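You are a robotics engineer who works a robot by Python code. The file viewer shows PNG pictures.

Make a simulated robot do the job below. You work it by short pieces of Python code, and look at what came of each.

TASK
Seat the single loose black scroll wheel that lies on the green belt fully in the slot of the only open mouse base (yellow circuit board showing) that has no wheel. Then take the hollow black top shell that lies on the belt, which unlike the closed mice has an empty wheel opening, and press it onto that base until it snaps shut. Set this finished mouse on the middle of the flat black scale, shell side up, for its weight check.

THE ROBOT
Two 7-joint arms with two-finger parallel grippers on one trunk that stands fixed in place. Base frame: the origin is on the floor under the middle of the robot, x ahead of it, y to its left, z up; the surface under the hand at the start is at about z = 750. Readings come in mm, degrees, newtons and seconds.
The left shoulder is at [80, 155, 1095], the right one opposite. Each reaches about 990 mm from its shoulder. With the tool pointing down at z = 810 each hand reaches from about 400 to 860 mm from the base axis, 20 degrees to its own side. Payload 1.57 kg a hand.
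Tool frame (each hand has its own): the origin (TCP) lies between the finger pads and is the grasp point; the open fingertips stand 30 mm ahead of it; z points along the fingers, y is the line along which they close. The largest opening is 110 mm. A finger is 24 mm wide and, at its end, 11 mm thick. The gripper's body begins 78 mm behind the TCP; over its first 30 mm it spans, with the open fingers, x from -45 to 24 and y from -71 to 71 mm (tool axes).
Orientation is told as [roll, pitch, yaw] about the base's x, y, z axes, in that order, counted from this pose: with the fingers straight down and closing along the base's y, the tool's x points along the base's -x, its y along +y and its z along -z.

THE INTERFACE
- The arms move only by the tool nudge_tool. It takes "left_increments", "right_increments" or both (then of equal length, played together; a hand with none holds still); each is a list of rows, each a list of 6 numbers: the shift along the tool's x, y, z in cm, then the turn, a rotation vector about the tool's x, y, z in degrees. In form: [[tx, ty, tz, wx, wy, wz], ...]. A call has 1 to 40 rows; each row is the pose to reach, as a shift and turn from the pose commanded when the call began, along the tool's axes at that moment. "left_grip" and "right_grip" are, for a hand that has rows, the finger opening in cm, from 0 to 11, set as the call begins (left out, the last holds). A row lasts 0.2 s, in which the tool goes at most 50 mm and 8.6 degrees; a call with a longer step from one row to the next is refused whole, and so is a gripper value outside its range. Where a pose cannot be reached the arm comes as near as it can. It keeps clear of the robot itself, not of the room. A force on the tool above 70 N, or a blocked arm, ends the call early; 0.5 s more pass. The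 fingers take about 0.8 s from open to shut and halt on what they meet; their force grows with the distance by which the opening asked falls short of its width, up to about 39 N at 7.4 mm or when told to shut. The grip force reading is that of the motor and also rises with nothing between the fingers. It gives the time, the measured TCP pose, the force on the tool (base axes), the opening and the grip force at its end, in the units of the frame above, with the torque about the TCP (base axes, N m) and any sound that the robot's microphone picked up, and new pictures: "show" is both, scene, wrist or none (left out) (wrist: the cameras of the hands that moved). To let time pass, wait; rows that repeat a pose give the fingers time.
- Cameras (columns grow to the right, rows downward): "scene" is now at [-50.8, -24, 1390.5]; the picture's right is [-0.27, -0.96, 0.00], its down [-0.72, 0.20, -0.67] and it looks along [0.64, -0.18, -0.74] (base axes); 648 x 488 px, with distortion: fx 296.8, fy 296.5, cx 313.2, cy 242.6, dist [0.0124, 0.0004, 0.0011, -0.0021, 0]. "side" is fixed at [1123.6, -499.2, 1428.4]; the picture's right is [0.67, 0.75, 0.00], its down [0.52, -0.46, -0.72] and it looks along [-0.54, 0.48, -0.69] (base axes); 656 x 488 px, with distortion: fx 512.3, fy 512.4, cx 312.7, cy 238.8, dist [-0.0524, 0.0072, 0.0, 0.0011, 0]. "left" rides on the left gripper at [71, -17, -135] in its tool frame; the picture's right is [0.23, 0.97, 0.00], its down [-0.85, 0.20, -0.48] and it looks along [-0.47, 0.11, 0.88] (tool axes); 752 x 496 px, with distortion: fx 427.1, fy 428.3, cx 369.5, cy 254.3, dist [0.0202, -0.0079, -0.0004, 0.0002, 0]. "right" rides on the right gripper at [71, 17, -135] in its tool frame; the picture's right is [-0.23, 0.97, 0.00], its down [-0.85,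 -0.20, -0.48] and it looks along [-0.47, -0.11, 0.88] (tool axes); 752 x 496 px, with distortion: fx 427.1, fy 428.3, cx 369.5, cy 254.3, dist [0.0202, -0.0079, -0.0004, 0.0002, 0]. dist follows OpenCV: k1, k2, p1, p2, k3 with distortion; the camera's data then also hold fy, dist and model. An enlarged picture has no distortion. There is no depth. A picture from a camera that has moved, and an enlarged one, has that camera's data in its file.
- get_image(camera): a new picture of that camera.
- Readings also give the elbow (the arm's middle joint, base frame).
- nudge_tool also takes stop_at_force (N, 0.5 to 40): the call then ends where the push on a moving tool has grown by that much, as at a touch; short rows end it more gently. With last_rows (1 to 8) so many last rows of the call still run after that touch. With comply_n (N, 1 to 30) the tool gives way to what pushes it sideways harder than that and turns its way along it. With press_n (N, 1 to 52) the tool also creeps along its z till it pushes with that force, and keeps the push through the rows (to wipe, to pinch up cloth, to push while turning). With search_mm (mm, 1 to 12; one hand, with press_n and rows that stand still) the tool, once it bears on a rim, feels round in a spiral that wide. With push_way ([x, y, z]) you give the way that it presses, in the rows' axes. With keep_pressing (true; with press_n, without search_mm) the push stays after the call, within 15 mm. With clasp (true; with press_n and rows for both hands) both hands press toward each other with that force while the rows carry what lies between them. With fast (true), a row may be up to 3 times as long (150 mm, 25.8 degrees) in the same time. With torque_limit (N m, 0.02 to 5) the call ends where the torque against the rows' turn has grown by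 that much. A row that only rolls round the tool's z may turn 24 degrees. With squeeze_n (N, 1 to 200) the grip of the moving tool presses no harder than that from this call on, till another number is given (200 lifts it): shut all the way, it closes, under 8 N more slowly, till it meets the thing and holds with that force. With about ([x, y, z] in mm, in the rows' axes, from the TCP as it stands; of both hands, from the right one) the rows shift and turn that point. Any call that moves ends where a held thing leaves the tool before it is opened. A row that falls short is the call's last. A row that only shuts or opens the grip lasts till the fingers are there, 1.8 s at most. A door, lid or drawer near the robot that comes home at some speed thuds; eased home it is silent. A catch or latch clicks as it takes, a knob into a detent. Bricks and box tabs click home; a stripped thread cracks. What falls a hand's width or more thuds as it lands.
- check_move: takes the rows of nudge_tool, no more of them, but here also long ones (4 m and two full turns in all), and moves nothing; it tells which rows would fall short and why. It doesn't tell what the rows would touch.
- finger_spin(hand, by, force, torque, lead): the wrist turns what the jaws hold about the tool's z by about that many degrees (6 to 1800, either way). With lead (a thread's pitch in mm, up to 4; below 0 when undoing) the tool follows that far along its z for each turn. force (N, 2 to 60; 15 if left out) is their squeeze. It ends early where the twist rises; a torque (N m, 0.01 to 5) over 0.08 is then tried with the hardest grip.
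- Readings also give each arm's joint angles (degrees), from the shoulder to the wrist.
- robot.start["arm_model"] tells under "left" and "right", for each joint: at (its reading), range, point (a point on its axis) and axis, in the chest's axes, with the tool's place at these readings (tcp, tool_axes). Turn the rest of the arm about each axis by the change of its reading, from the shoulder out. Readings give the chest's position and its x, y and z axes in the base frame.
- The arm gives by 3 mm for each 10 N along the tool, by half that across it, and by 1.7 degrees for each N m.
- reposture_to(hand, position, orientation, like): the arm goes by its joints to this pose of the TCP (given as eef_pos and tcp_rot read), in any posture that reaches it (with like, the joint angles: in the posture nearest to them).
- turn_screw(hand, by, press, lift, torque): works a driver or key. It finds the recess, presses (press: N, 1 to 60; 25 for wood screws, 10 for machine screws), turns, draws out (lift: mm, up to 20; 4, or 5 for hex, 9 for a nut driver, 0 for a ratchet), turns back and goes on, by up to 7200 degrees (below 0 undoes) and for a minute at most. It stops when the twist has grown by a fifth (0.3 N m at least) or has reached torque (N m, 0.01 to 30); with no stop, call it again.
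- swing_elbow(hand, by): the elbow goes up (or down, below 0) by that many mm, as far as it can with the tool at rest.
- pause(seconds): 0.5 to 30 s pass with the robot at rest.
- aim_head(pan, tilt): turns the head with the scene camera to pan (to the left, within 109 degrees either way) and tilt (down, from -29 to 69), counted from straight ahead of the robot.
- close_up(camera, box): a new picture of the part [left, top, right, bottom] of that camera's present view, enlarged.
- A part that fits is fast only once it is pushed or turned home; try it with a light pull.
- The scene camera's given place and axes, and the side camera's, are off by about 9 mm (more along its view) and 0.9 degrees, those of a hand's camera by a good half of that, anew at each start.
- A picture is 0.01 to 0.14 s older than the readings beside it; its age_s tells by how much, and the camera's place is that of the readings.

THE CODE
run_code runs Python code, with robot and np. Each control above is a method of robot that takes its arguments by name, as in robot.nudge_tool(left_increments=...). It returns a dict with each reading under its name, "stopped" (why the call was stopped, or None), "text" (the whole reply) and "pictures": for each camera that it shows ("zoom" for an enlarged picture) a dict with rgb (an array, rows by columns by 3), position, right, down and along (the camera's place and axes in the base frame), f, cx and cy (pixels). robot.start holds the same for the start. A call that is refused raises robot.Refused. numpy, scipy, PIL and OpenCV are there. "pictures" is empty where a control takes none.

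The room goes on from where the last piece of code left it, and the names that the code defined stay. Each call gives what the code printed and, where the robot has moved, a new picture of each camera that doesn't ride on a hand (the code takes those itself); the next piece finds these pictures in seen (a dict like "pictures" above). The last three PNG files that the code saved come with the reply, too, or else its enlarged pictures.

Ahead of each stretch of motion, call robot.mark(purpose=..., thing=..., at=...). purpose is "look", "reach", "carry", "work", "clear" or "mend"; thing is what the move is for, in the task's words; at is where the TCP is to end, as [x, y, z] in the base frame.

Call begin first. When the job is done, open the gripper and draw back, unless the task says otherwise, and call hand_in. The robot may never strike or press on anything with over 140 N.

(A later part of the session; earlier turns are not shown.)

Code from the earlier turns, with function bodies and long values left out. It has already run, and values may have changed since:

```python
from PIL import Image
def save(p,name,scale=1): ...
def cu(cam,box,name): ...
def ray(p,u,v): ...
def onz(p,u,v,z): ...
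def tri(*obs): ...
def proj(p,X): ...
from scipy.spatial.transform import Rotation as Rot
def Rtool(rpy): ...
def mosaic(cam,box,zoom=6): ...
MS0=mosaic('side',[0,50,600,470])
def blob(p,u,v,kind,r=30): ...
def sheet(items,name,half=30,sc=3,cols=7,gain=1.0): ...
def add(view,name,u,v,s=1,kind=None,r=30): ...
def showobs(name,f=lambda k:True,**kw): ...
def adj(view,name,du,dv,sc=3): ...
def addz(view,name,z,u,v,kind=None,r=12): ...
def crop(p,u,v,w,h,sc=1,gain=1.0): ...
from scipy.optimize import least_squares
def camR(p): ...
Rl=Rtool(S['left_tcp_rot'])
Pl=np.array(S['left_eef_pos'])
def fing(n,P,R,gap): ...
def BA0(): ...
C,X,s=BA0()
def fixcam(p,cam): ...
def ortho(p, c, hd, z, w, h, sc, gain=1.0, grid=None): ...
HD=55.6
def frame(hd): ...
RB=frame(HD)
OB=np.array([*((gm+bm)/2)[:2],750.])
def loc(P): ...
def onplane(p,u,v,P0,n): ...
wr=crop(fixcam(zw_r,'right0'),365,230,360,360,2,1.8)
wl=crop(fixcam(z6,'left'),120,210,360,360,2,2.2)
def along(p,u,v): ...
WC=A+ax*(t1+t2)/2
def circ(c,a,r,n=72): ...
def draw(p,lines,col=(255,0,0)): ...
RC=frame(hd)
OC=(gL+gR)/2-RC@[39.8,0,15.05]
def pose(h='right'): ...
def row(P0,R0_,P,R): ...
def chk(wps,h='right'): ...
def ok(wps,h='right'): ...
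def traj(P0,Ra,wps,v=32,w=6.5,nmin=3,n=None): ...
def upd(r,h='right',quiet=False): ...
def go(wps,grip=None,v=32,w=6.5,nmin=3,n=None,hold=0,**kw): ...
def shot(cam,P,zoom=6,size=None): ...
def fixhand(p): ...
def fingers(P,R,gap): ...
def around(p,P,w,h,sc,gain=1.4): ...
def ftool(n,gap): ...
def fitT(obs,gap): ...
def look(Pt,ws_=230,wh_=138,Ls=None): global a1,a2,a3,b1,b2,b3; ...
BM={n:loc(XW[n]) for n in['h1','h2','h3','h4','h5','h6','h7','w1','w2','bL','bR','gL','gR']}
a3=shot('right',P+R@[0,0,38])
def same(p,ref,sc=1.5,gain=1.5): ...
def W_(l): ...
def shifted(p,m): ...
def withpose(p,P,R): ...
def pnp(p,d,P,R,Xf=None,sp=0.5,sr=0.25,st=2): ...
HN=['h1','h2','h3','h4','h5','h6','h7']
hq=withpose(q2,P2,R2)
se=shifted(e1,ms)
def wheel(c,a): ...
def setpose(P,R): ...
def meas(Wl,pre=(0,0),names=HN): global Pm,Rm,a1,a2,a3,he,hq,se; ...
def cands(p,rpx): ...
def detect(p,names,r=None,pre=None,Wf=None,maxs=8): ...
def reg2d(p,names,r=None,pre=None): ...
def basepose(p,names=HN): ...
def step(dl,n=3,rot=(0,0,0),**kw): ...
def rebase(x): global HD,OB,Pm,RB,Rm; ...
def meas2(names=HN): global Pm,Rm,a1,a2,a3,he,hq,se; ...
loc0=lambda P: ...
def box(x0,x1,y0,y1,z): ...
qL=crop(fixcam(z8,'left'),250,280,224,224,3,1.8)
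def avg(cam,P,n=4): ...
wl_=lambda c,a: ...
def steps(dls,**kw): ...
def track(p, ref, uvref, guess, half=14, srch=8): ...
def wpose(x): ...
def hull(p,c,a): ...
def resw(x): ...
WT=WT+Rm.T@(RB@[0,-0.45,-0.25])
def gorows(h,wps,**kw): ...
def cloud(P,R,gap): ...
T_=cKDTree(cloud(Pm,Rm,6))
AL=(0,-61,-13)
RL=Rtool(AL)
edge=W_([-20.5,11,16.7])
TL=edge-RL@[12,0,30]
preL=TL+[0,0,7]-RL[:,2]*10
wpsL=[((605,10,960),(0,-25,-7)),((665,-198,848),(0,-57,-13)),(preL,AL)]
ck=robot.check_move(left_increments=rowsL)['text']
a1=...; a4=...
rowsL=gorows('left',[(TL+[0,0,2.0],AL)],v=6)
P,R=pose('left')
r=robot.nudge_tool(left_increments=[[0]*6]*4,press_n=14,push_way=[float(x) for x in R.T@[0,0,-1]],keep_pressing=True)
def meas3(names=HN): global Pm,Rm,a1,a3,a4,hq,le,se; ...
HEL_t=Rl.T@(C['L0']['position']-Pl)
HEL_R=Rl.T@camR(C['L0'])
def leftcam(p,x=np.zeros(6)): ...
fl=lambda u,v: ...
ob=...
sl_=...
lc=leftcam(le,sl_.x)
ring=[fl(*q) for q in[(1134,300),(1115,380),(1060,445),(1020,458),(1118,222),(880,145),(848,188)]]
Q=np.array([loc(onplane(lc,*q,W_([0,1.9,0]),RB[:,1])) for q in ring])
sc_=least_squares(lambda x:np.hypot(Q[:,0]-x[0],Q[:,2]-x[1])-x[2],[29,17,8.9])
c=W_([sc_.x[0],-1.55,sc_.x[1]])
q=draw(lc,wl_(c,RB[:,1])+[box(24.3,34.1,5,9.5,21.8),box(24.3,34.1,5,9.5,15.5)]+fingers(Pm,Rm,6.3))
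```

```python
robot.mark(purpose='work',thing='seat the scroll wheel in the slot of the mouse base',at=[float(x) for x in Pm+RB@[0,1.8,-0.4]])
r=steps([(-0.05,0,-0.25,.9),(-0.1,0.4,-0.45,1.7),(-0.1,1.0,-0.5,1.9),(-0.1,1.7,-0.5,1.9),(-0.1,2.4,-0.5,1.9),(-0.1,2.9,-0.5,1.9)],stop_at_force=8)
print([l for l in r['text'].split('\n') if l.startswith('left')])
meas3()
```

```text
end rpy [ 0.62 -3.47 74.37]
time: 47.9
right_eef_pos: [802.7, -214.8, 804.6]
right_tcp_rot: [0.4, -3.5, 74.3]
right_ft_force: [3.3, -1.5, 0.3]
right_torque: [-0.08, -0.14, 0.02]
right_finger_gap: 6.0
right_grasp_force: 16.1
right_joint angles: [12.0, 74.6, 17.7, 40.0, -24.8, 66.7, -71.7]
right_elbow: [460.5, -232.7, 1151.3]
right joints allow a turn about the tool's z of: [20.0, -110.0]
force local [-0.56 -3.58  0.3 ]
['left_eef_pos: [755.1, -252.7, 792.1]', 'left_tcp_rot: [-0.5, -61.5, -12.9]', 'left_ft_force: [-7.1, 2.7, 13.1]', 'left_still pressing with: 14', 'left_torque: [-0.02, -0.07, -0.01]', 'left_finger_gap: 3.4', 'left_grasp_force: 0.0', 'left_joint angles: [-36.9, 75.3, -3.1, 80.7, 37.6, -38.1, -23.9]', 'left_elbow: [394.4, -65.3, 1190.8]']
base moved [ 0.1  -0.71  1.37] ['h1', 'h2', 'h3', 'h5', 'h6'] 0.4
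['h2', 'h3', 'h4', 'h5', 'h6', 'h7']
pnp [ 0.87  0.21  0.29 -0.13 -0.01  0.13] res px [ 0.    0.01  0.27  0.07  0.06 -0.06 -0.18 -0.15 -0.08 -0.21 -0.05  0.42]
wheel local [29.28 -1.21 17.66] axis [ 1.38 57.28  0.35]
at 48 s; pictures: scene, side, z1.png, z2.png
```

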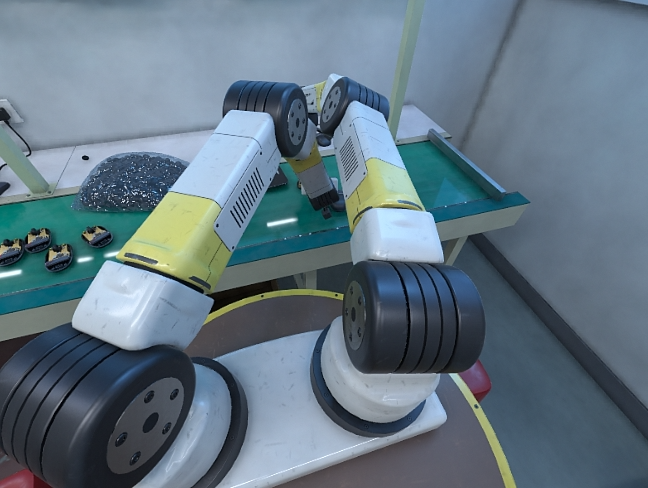

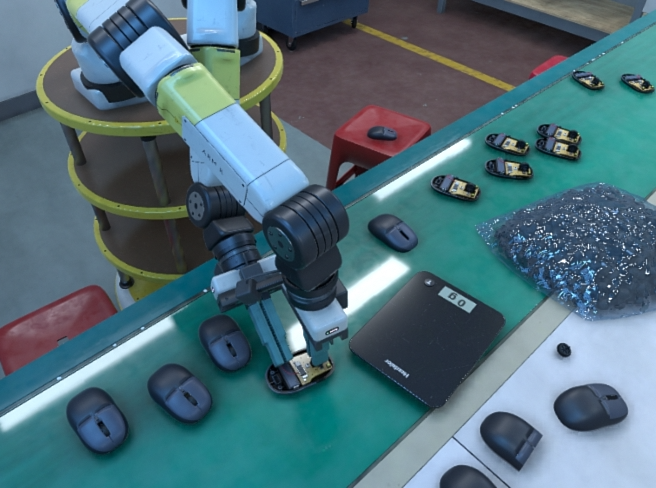

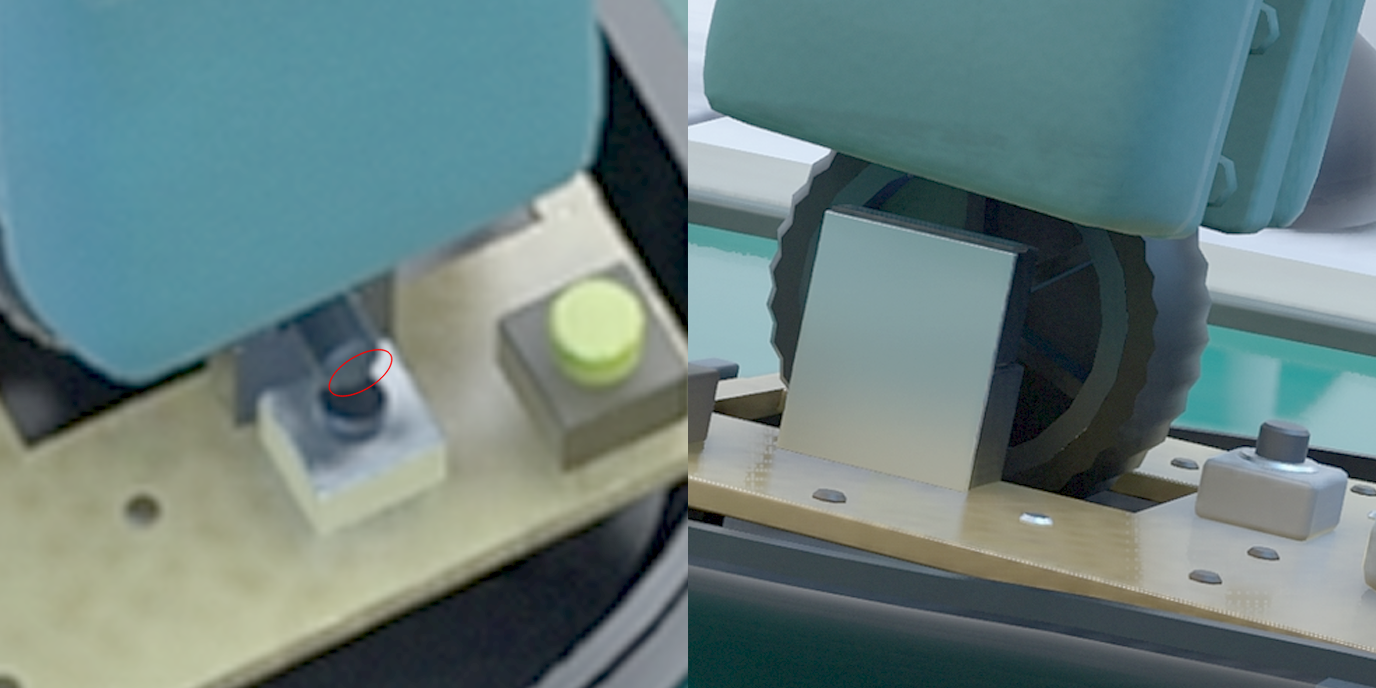

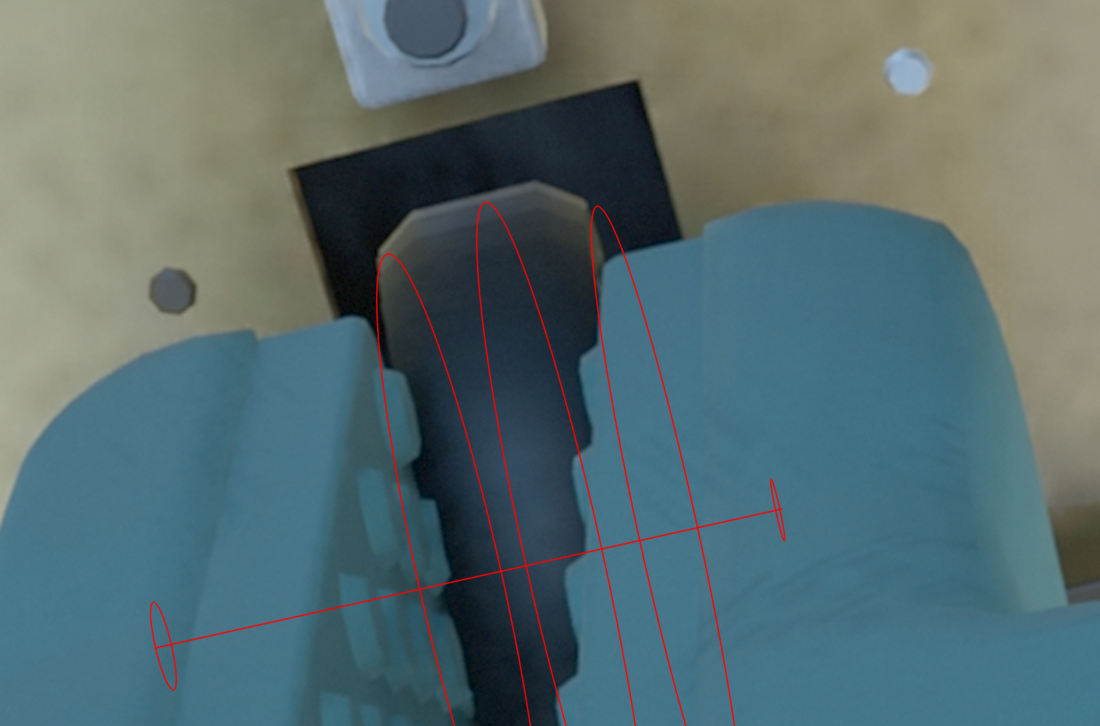

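```python
P,R=pose('left');back=-np.array([np.cos(np.radians(-19)),np.sin(np.radians(-19)),0])
robot.mark(purpose='work',thing='hold the open mouse base still',at=[float(x) for x in P])
rows=[[float(x) for x in R.T@(back*d)/10]+[0,0,0] for d in(2.0,3.8,4.8,5.2,5.2)]
r=robot.nudge_tool(left_increments=rows,press_n=28,push_way=[float(x) for x in R.T@[0,0,-1]],keep_pressing=True);upd(r,'left')
meas3()
```

```text
time: 49.0
left_eef_pos: [755.2, -253.5, 791.3]
left_tcp_rot: [-0.7, -63.0, -12.7]
left_ft_force: [-0.8, -0.1, 27.1]
left_still pressing with: 28
left_torque: [-0.16, -0.55, -0.01]
left_finger_gap: 3.3
left_grasp_force: 0.1
left_joint angles: [-36.7, 76.1, -2.8, 80.7, 36.0, -40.2, -22.4]
left_elbow: [394.6, -65.9, 1185.0]
right_eef_pos: [802.2, -214.5, 804.6]
right_tcp_rot: [0.4, -3.6, 74.4]
right_ft_force: [4.8, -1.0, -0.4]
right_torque: [-0.06, -0.13, 0.08]
right_finger_gap: 6.0
right_grasp_force: 16.3
right_joint angles: [12.0, 74.7, 17.8, 39.9, -24.7, 66.7, -71.8]
right_elbow: [465.5, -235.1, 1153.6]
left joints allow a turn about the tool's z of: [0.0, -270.0]
base moved [0.19 0.1  1.19] ['h2', 'h3', 'h5', 'h6', 'h7'] 0.52
['h2', 'h3', 'h4', 'h5', 'h6', 'h7']
pnp [ 0.69  0.25  0.33 -0.14  0.02  0.08] res px [-0.02  0.09  0.24  0.11  0.11 -0.1  -0.16 -0.19 -0.06 -0.25 -0.09  0.36]
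wheel local [29.28 -1.16 17.71] axis [ 2.52 57.24  0.38]
at 49 s; pictures: scene, side, z1.png, z2.png
```

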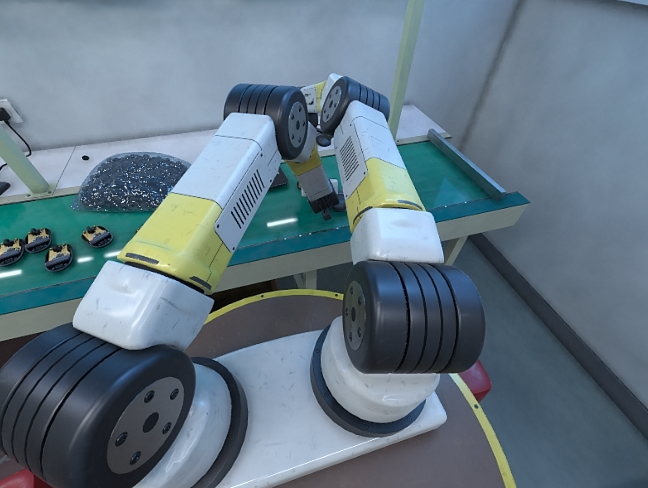

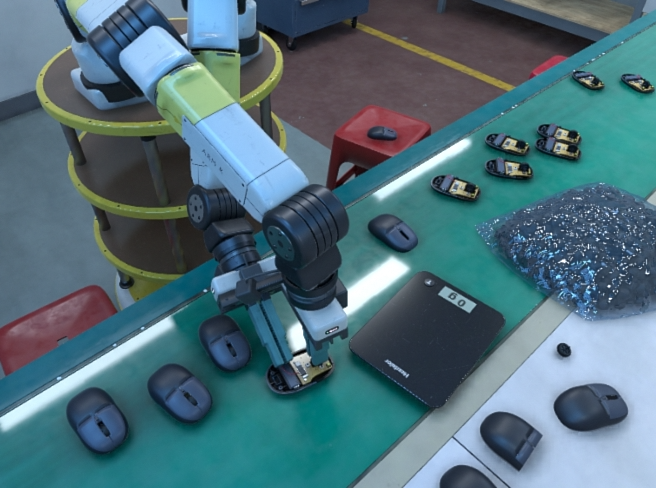

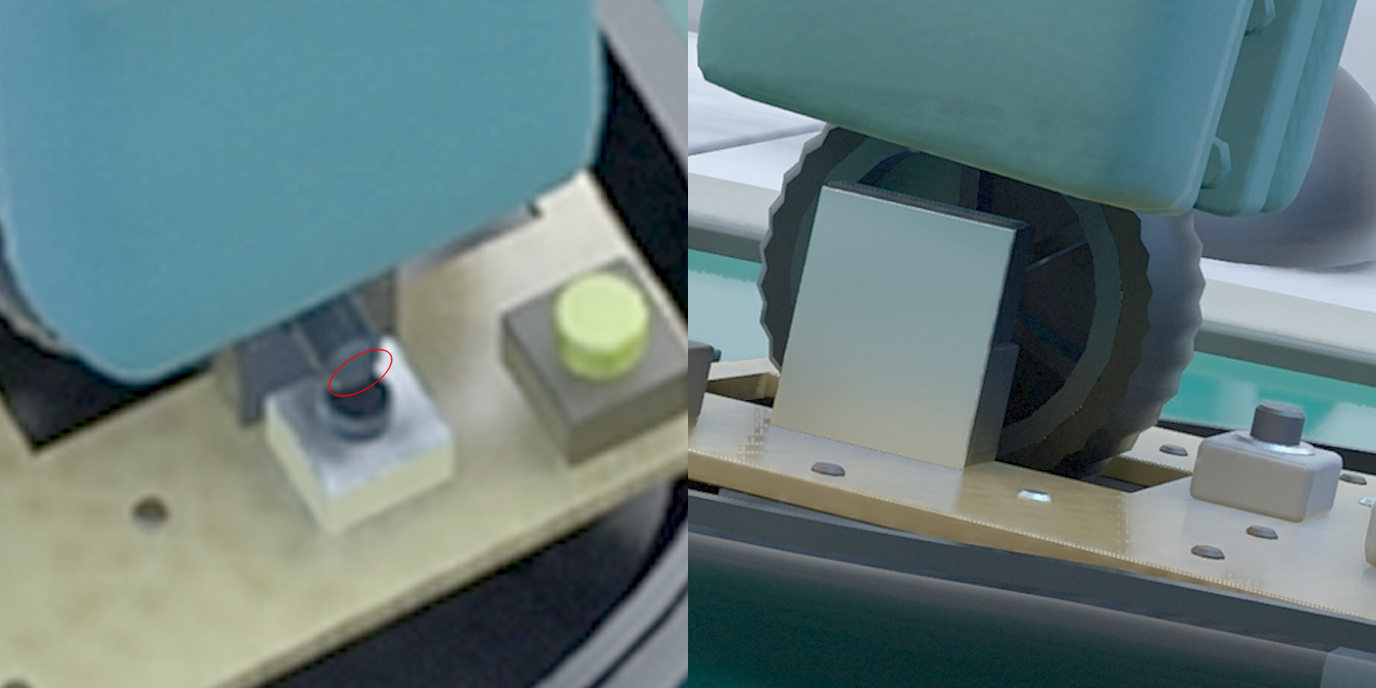

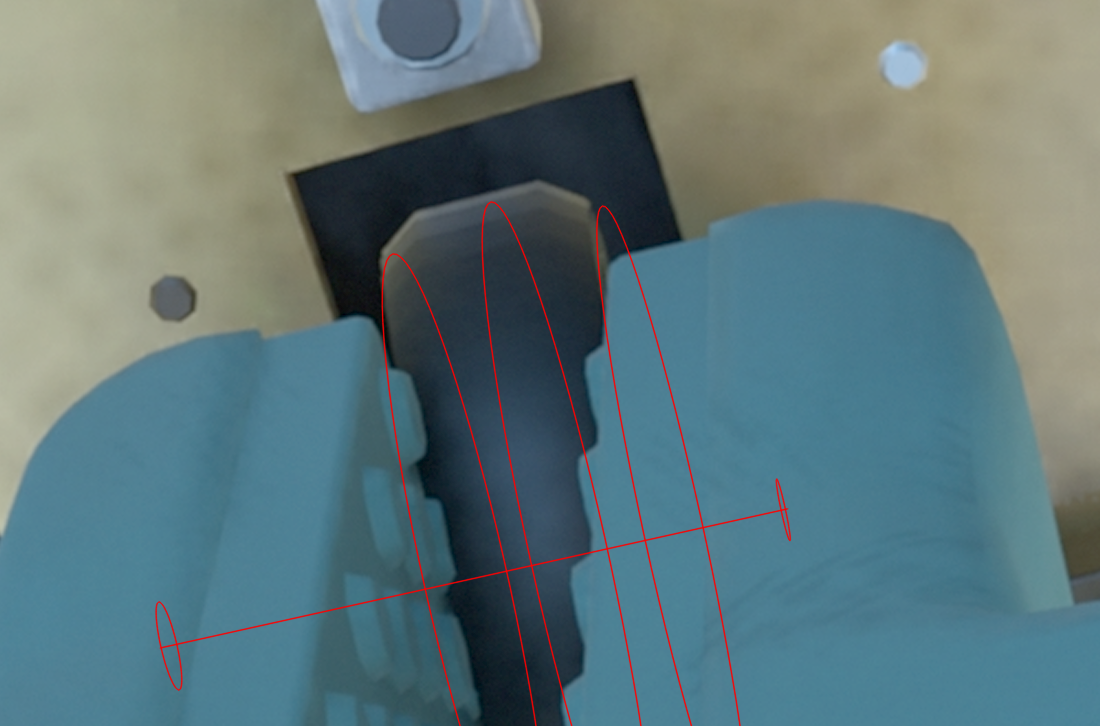

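```python
robot.mark(purpose='work',thing='seat the scroll wheel in the slot of the mouse base',at=[float(x) for x in Pm+RB@[0,1.3,0]])
r=steps([(-0.05,0.1,0,1.0),(-0.1,0.5,0,2.2),(-0.1,1.2,0,2.8),(-0.1,2.0,0,2.9),(-0.1,2.8,0,3.0),(-0.1,3.4,0,3.0)],stop_at_force=8)
print([l for l in r['text'].split('\n') if l.startswith('left_f')])
meas3()
```

```text
end rpy [ 0.39 -3.46 77.48]
time: 50.4
right_eef_pos: [800.7, -213.3, 805.8]
right_tcp_rot: [-0.2, -3.6, 77.3]
right_ft_force: [6.2, 0.6, -1.5]
right_torque: [0.02, -0.21, 0.06]
right_finger_gap: 6.0
right_grasp_force: 16.3
right_joint angles: [12.4, 73.5, 18.0, 42.6, -25.3, 65.0, -73.7]
right_elbow: [460.2, -237.8, 1157.2]
right joints allow a turn about the tool's z of: [70.0, -100.0]
force local [ 1.98 -5.91 -1.5 ]
['left_ft_force: [-2.9, 0.1, 27.4]', 'left_finger_gap: 3.3']
base moved [0.67 1.32 1.98] ['h5', 'h6', 'h7'] 0.3
['h2', 'h3', 'h4', 'h5', 'h6', 'h7']
pnp [-0.26  0.25 -0.85 -0.09  0.11 -0.15] res px [-0.03  0.16  0.17  0.11  0.14 -0.02 -0.21 -0.26  0.   -0.39 -0.08  0.31]
wheel local [29.24 -1.06 17.73] axis [ 1.86 57.27 -0.11]
at 50 s; pictures: scene, side, z1.png, z2.png
```

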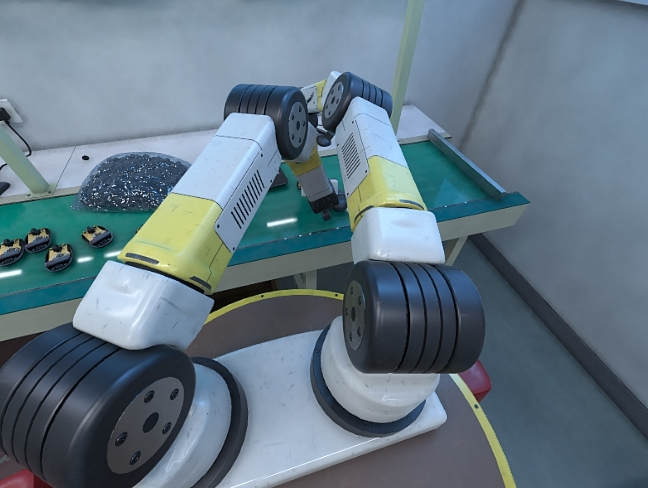

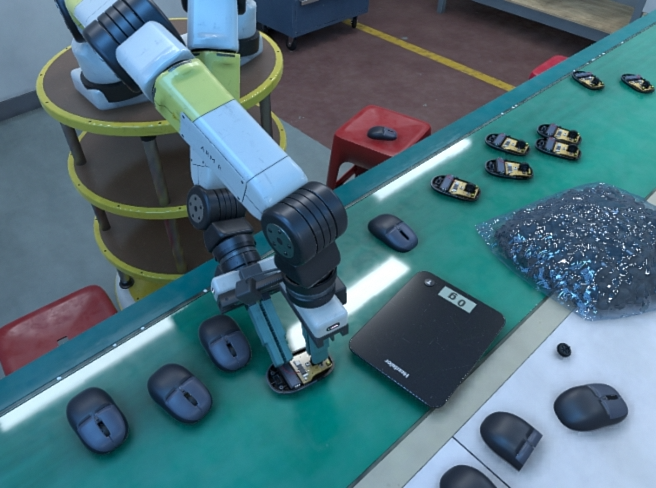

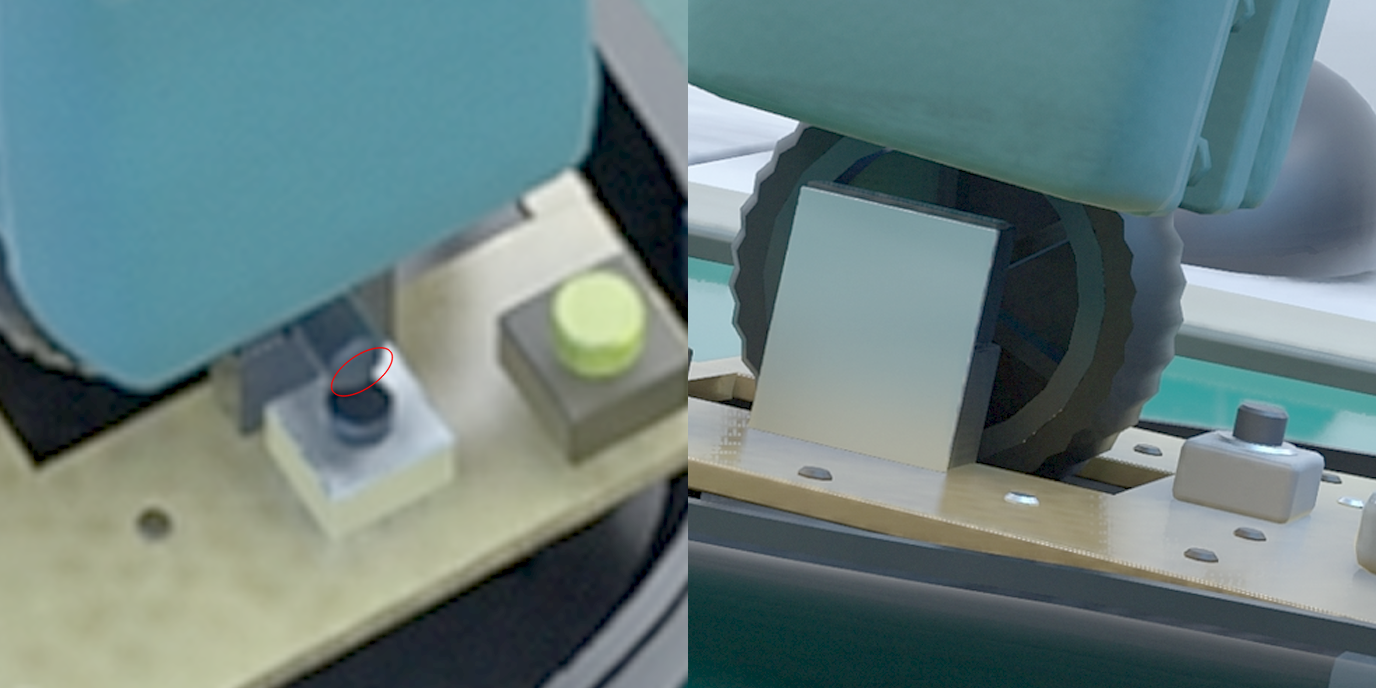

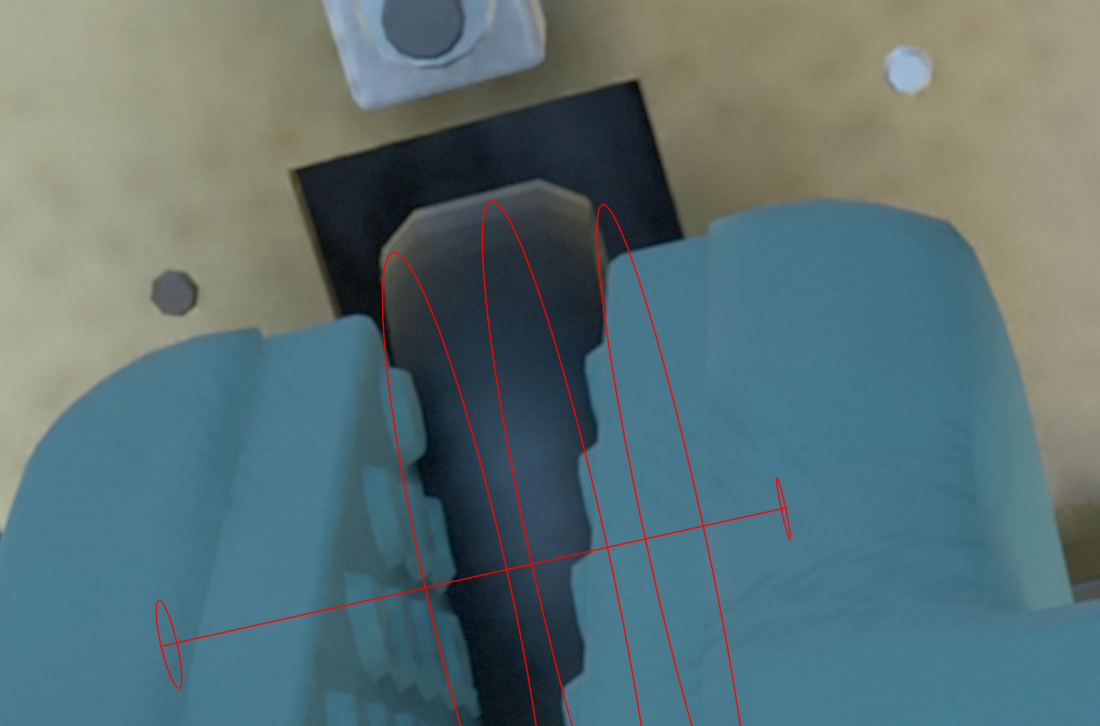

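```python
def ang(p,uvs,c,Rb,yoff):
    out=[]
    for uv in uvs:
        q=Rb.T@(onplane(p,*uv,c+Rb[:,1]*yoff,Rb[:,1])-c);out.append((round(np.degrees(np.arctan2(q[0],q[2])),1),round(np.hypot(q[0],q[2]),1)))
    return out
Rw0=frame(-0.57)
print('initial hex side',ang(wl,[(893-720,208),(1027-720,193),(1115-720,376),(1070-720,552),(937-720,557)],WC,Rw0,3.0))
print('initial hex corners',ang(wl,[(1089-720,371),(1097-720,440),(1078-720,388),(1080-720,425),(1108-720,389),(1113-720,428)],WC,Rw0,6.8))
print('initial long side',ang(wr,[(1047-720,186),(1110-720,230),(1062-720,570),(1117-720,535)],WC,Rw0,-3.0))
cC=OC+RC@[29.2,0.3,17.0]
print('decor C',ang(qL,[(508,80),(535,605),(365,465),(665,225)],cC,RC,-3.0))
ob=[((34.1,9.5,21.85),fl(802,186)),((24.26,9.5,21.85),fl(999,231)),((34.1,9.5,9.83),fl(751,428)),((24.26,9.5,9.83),fl(947,472)),(BM['h4'],fl(814,473)),(BM['w1'],fl(1021,499)),(BM['h2'],fl(1201,555)),(BM['h3'],fl(1250,535)),(BM['h5'],fl(1147,450))]
sl_=least_squares(lambda x:np.r_[np.concatenate([(proj(leftcam(le,x),W_(a))-b)/2 for a,b in ob]),x[:3]/3,x[3:]/.5],np.zeros(6));lc=leftcam(le,sl_.x)
print('now',ang(lc,[fl(948,170),fl(1066,238),fl(1062,375)],W_([29.2,-1.1,17.2]),RB,3.0))
q=crop(leftcam(a4,sl_.x),*proj(leftcam(a4,sl_.x),W_([29.2,2,17.2])),400,400,2.4,2.6)
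q=draw(q,wl_(W_([29.2,-1.1,17.2]),RB[:,1])[:2]);Image.fromarray(q['rgb'][::-1,::-1]).save('z1.png')
ims=[]
for uv in[(1075,315),(1198,266),(1192,214),(1314,222),(1316,190)]:
    ims.append(crop(MS0,uv[0]/.38,uv[1]/.38+5,90,100,3,2.0)['rgb'])
Image.fromarray(np.hstack(ims)).save('z2.png')
```

```text
initial hex side [(np.float64(-59.2), np.float64(7.0)), (np.float64(-117.6), np.float64(7.5)), (np.float64(-178.3), np.float64(6.9)), (np.float64(118.1), np.float64(6.9)), (np.float64(58.2), np.float64(7.2))]
initial hex corners [(np.float64(-98.7), np.float64(1.3)), (np.float64(97.8), np.float64(1.1)), (np.float64(-55.9), np.float64(0.9)), (np.float64(41.3), np.float64(0.9)), (np.float64(-147.6), np.float64(1.3)), (np.float64(147.8), np.float64(1.3))]
initial long side [(np.float64(-114.3), np.float64(7.2)), (np.float64(-52.1), np.float64(6.4)), (np.float64(113.1), np.float64(7.3)), (np.float64(55.9), np.float64(6.4))]
decor C [(np.float64(-118.7), np.float64(7.0)), (np.float64(59.5), np.float64(7.7)), (np.float64(116.6), np.float64(7.4)), (np.float64(-58.6), np.float64(6.5))]
now [(np.float64(4.9), np.float64(6.4)), (np.float64(-55.2), np.float64(7.5)), (np.float64(-108.6), np.float64(7.9))]
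at 50 s; pictures: z1.png, z2.png
```

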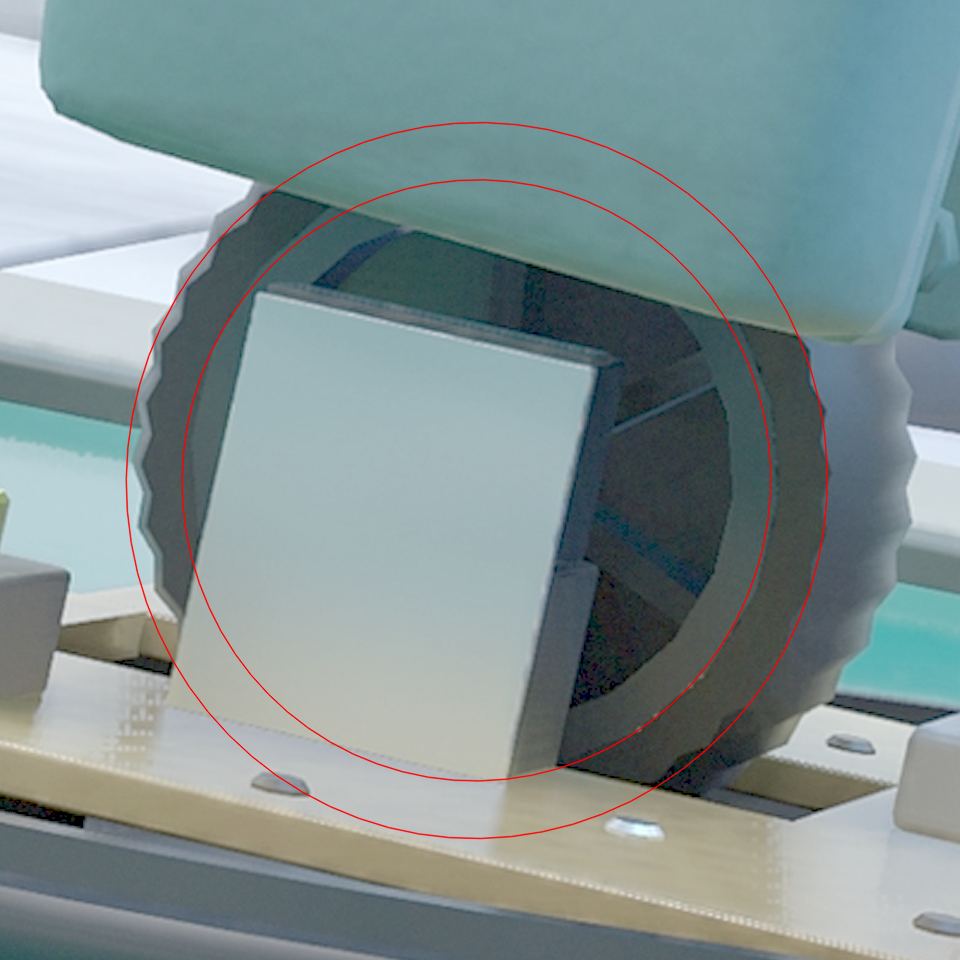

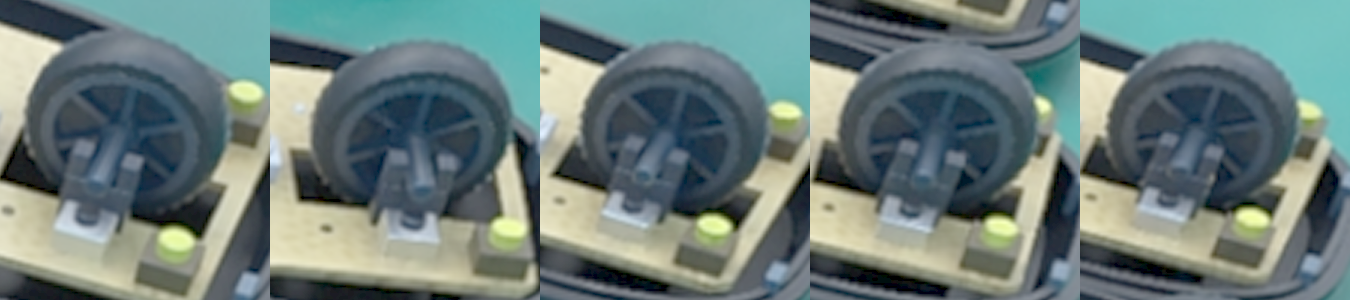

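```python
robot.mark(purpose='work',thing='seat the scroll wheel in the slot of the mouse base',at=[float(x) for x in Pm+RB@[0,1.2,0]])
r=steps([(0.2,0,-0.2,.8,.2),(0.4,0,-0.4,1.6,.5),(0.6,0,-0.6,2.2,.8),(0.7,0.1,-0.7,2.5,1.0),(0.7,0.1,-0.7,2.5,1.0),(0.7,0.1,-0.7,2.5,1.0)])
print([l for l in r['text'].split('\n') if l.startswith('left_f')])
meas3()
```

```text
end rpy [ 0.89 -3.45 79.59]
time: 51.9
right_eef_pos: [798.2, -212.9, 805.2]
right_tcp_rot: [1.1, -3.8, 79.7]
right_ft_force: [4.9, 0.0, 0.3]
right_mean force: [5.04, 0.14, 0.44]
right_torque: [0.03, -0.24, 0.02]
right_finger_gap: 6.0
right_grasp_force: 15.6
right_joint angles: [12.2, 74.9, 18.6, 39.6, -25.2, 67.8, -76.9]
right_elbow: [459.5, -235.2, 1152.3]
right joints allow a turn about the tool's z of: [30.0, -100.0]
force local [ 1.1  -4.92  0.44]
['left_ft_force: [-2.8, -0.3, 27.7]', 'left_finger_gap: 3.3']
base moved [0.7  1.09 0.56] ['h4', 'h5', 'h6', 'h7'] 1.3
['h2', 'h3', 'h4', 'h5', 'h6', 'h7']
pnp [ 1.87  0.52 -0.28 -0.14  0.11 -1.18] res px [-0.03  0.32  0.42  0.2   0.17 -0.15 -0.32 -0.48 -0.18 -0.3  -0.02  0.3 ]
wheel local [29.24 -1.07 17.71] axis [ 0.98 57.28  1.18]
at 52 s; pictures: scene, side, z1.png, z2.png
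```

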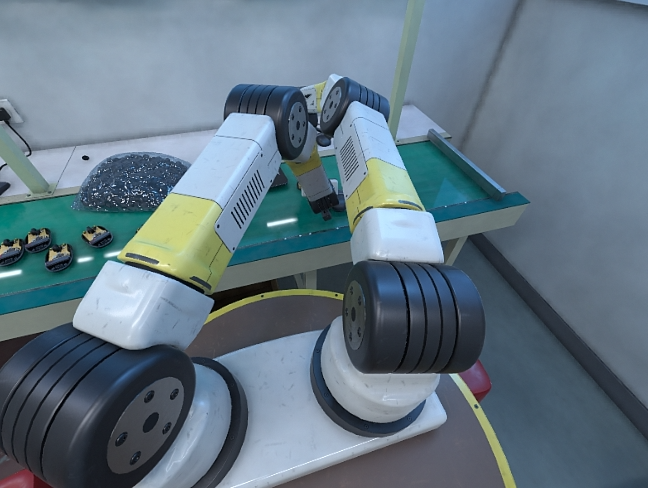

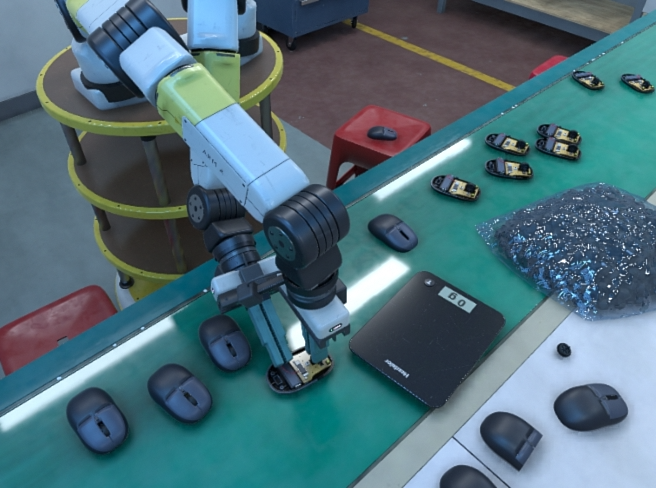

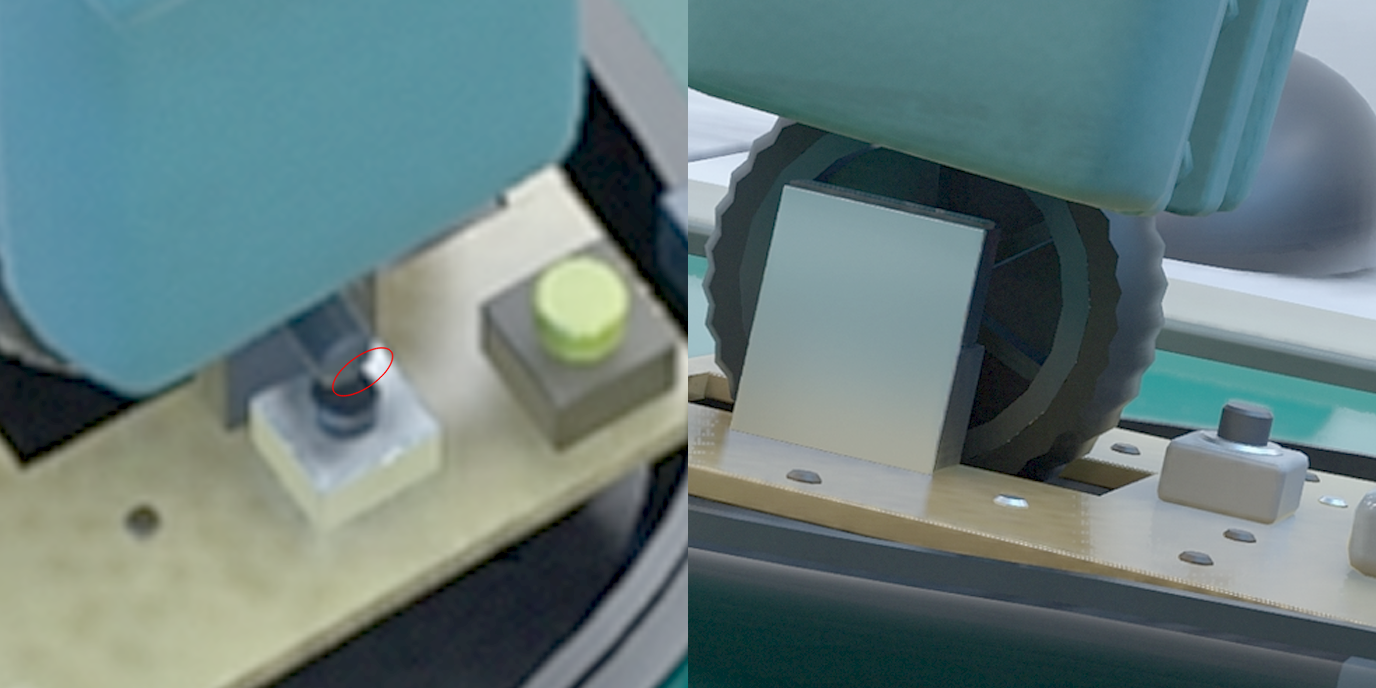

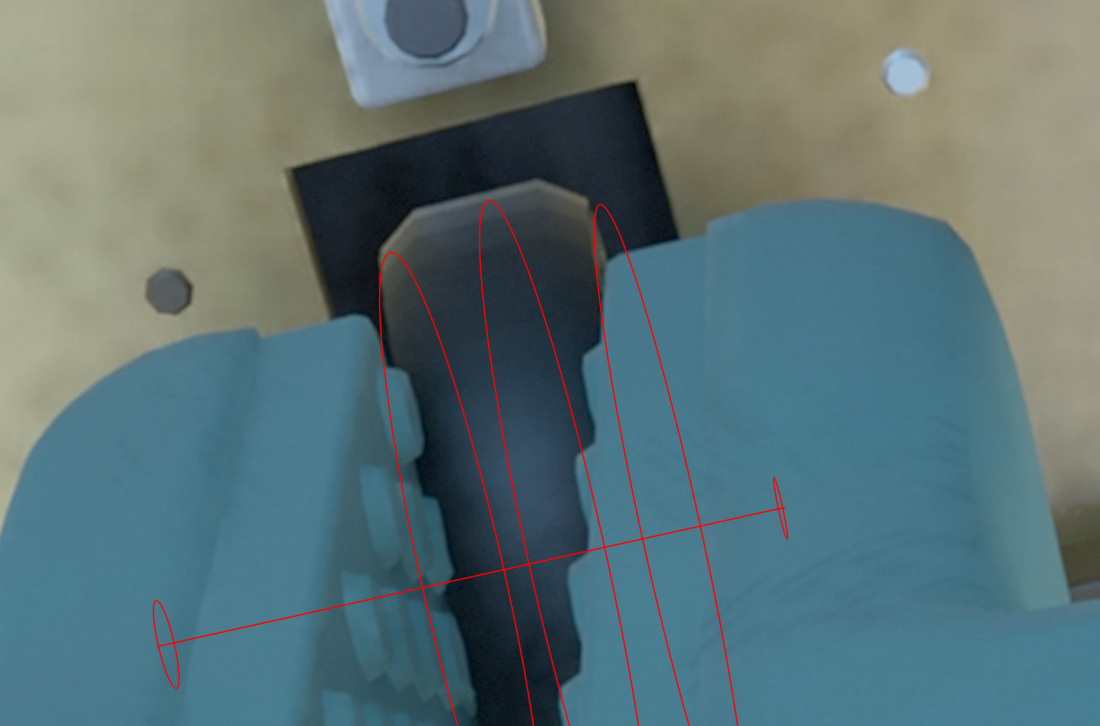

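```python
robot.mark(purpose='work',thing='seat the scroll wheel in the slot of the mouse base',at=[float(x) for x in Pm+RB@[0,1.2,0]])
r=steps([(0.1,-1.0,0,.2),(0.3,-2.0,0,.9),(0.4,-2.0,0,1.7),(0.5,-1.6,0,2.1),(0.5,-0.8,0,2.2),(0.5,0,0,2.3),(0.5,0,0,2.3),(0.5,0,0,2.3)])
print([l for l in r['text'].split('\n') if l.startswith('left_f')])
_bp=basepose
def basepose(p,names=('h2','h3','h5','h6','h7')):
    d=detect(p,list(names),maxs=8);d={n:np.array(blob(p,*d[n],'dark',7)) for n in d}
    f=lambda x:np.concatenate([proj(p,OB+RB@[x[0],x[1],0]+frame(HD+x[2])@BM[n])-d[n] for n in d])
    s=least_squares(f,np.zeros(3),loss='soft_l1',f_scale=0.3);x=s.x
    d=detect(p,list(names),maxs=1,Wf=lambda l:OB+RB@[x[0],x[1],0]+frame(HD+x[2])@l);d={n:np.array(blob(p,*d[n],'dark',7)) for n in d}
    s=least_squares(f,x,loss='soft_l1',f_scale=0.3);print('base moved',s.x,list(d),np.abs(s.fun).max().round(2));return s.x
meas3()
```

```text
end rpy [ 1.18 -3.65 80.81]
time: 53.6
right_eef_pos: [799.9, -212.4, 804.3]
right_tcp_rot: [1.5, -3.5, 81.8]
right_ft_force: [1.0, -3.0, 3.3]
right_mean force: [0.97, -3.09, 2.53]
right_torque: [-0.11, -0.03, 0.03]
right_finger_gap: 6.0
right_grasp_force: 16.8
right_joint angles: [11.8, 75.9, 18.8, 37.5, -25.5, 69.5, -79.3]
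right_elbow: [465.6, -231.9, 1141.2]
right joints allow a turn about the tool's z of: [0.0, -100.0]
force local [-2.86 -1.51  2.53]
['left_ft_force: [-1.9, -0.2, 27.9]', 'left_finger_gap: 3.3']
base moved [-0.26 -0.15  1.78] ['h2', 'h3', 'h5', 'h6', 'h7'] 0.57
['h2', 'h3', 'h4', 'h5', 'h6', 'h7']
pnp [ 0.31  0.49  0.16 -0.09  0.03  0.02] res px [-0.05  0.12  0.26 -0.02  0.17 -0.04 -0.27 -0.17 -0.12 -0.24  0.02  0.44]
wheel local [29.77 -1.57 17.24] axis [-0.57 57.27  1.51]
at 54 s; pictures: scene, side, z1.png, z2.png
```

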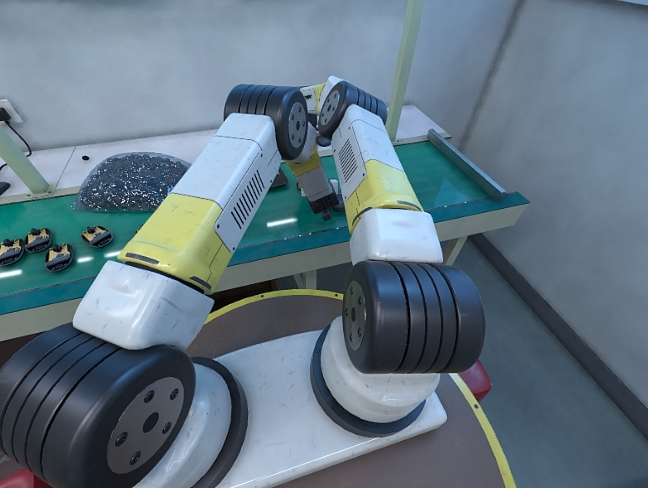

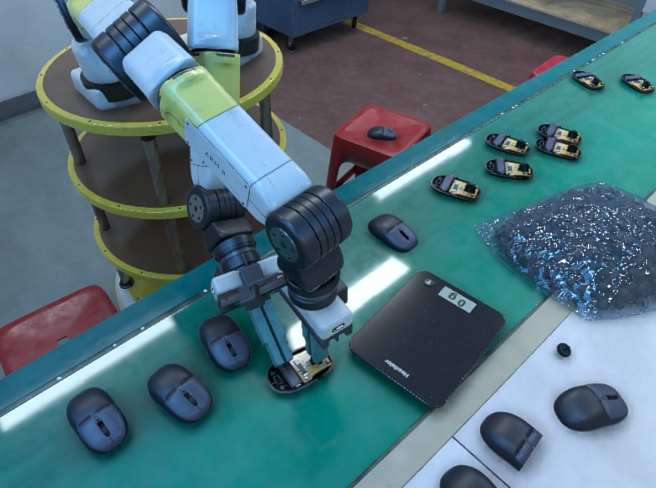

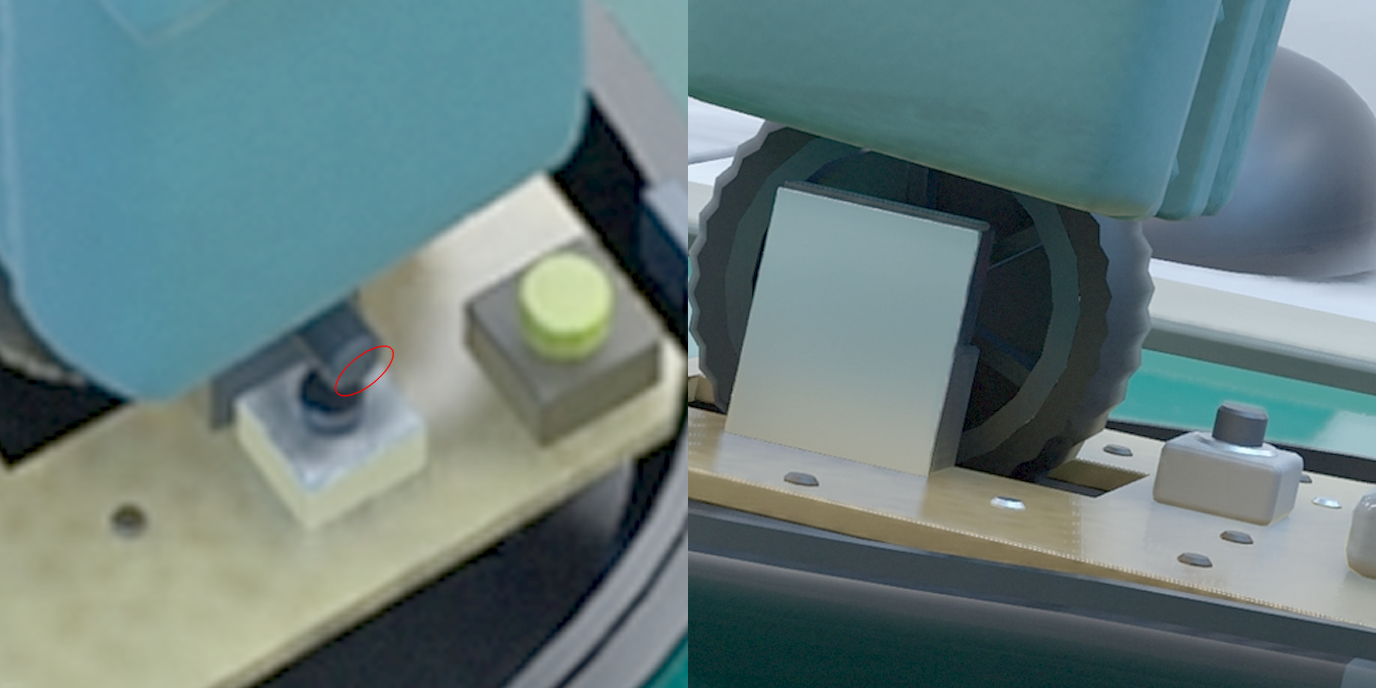

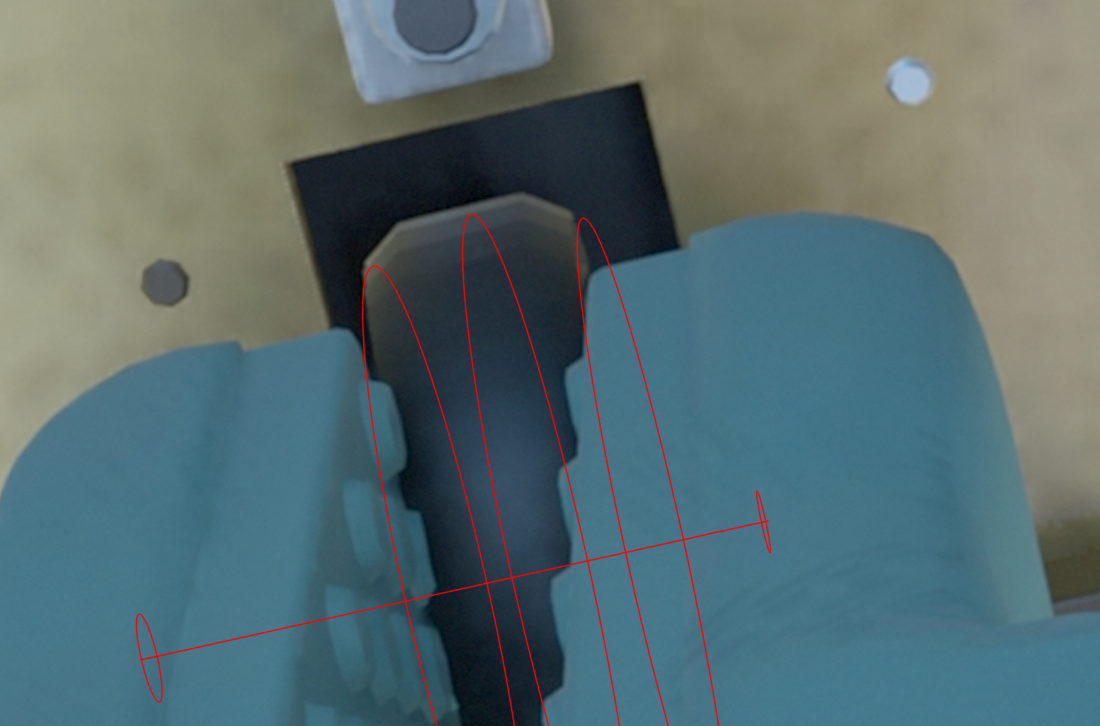

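```python
robot.mark(purpose='work',thing='seat the scroll wheel in the slot of the mouse base',at=[float(x) for x in Pm+RB@[-0.4,1.6,0.4]])
r=steps([(-0.5,0.4,0.4),(-1.0,1.0,0.8),(-1.3,1.7,0.95),(-1.4,2.3,1.0),(-1.4,2.3,1.0),(-1.4,2.3,1.0)])
print([l for l in r['text'].split('\n') if l.startswith('left_f')])
meas3()
```

```text
end rpy [ 1.52 -3.41 81.82]
time: 54.9
right_eef_pos: [797.9, -211.1, 805.6]
right_tcp_rot: [1.2, -3.9, 81.8]
right_ft_force: [5.0, 1.0, -2.2]
right_mean force: [5.58, 0.79, -1.0]
right_torque: [0.01, -0.22, -0.05]
right_finger_gap: 6.0
right_grasp_force: 16.0
right_joint angles: [12.4, 74.8, 18.9, 40.0, -25.4, 67.8, -79.0]
right_elbow: [462.3, -235.7, 1147.3]
right joints allow a turn about the tool's z of: [30.0, -100.0]
force local [ 1.62 -5.4  -1.  ]
['left_ft_force: [-2.3, 0.2, 27.3]', 'left_finger_gap: 3.3']
base moved [0.24 0.45 0.97] ['h2', 'h3', 'h5', 'h6', 'h7'] 0.5
['h2', 'h3', 'h4', 'h5', 'h6', 'h7']
pnp [ 0.72 -0.99 -0.7  -0.13  0.03  0.03] res px [-0.06  0.06  0.28  0.1   0.14 -0.05 -0.28 -0.23 -0.03 -0.27 -0.05  0.42]
wheel local [29.33 -1.16 17.69] axis [ 0.4  57.28  1.21]
at 55 s; pictures: scene, side, z1.png, z2.png
```

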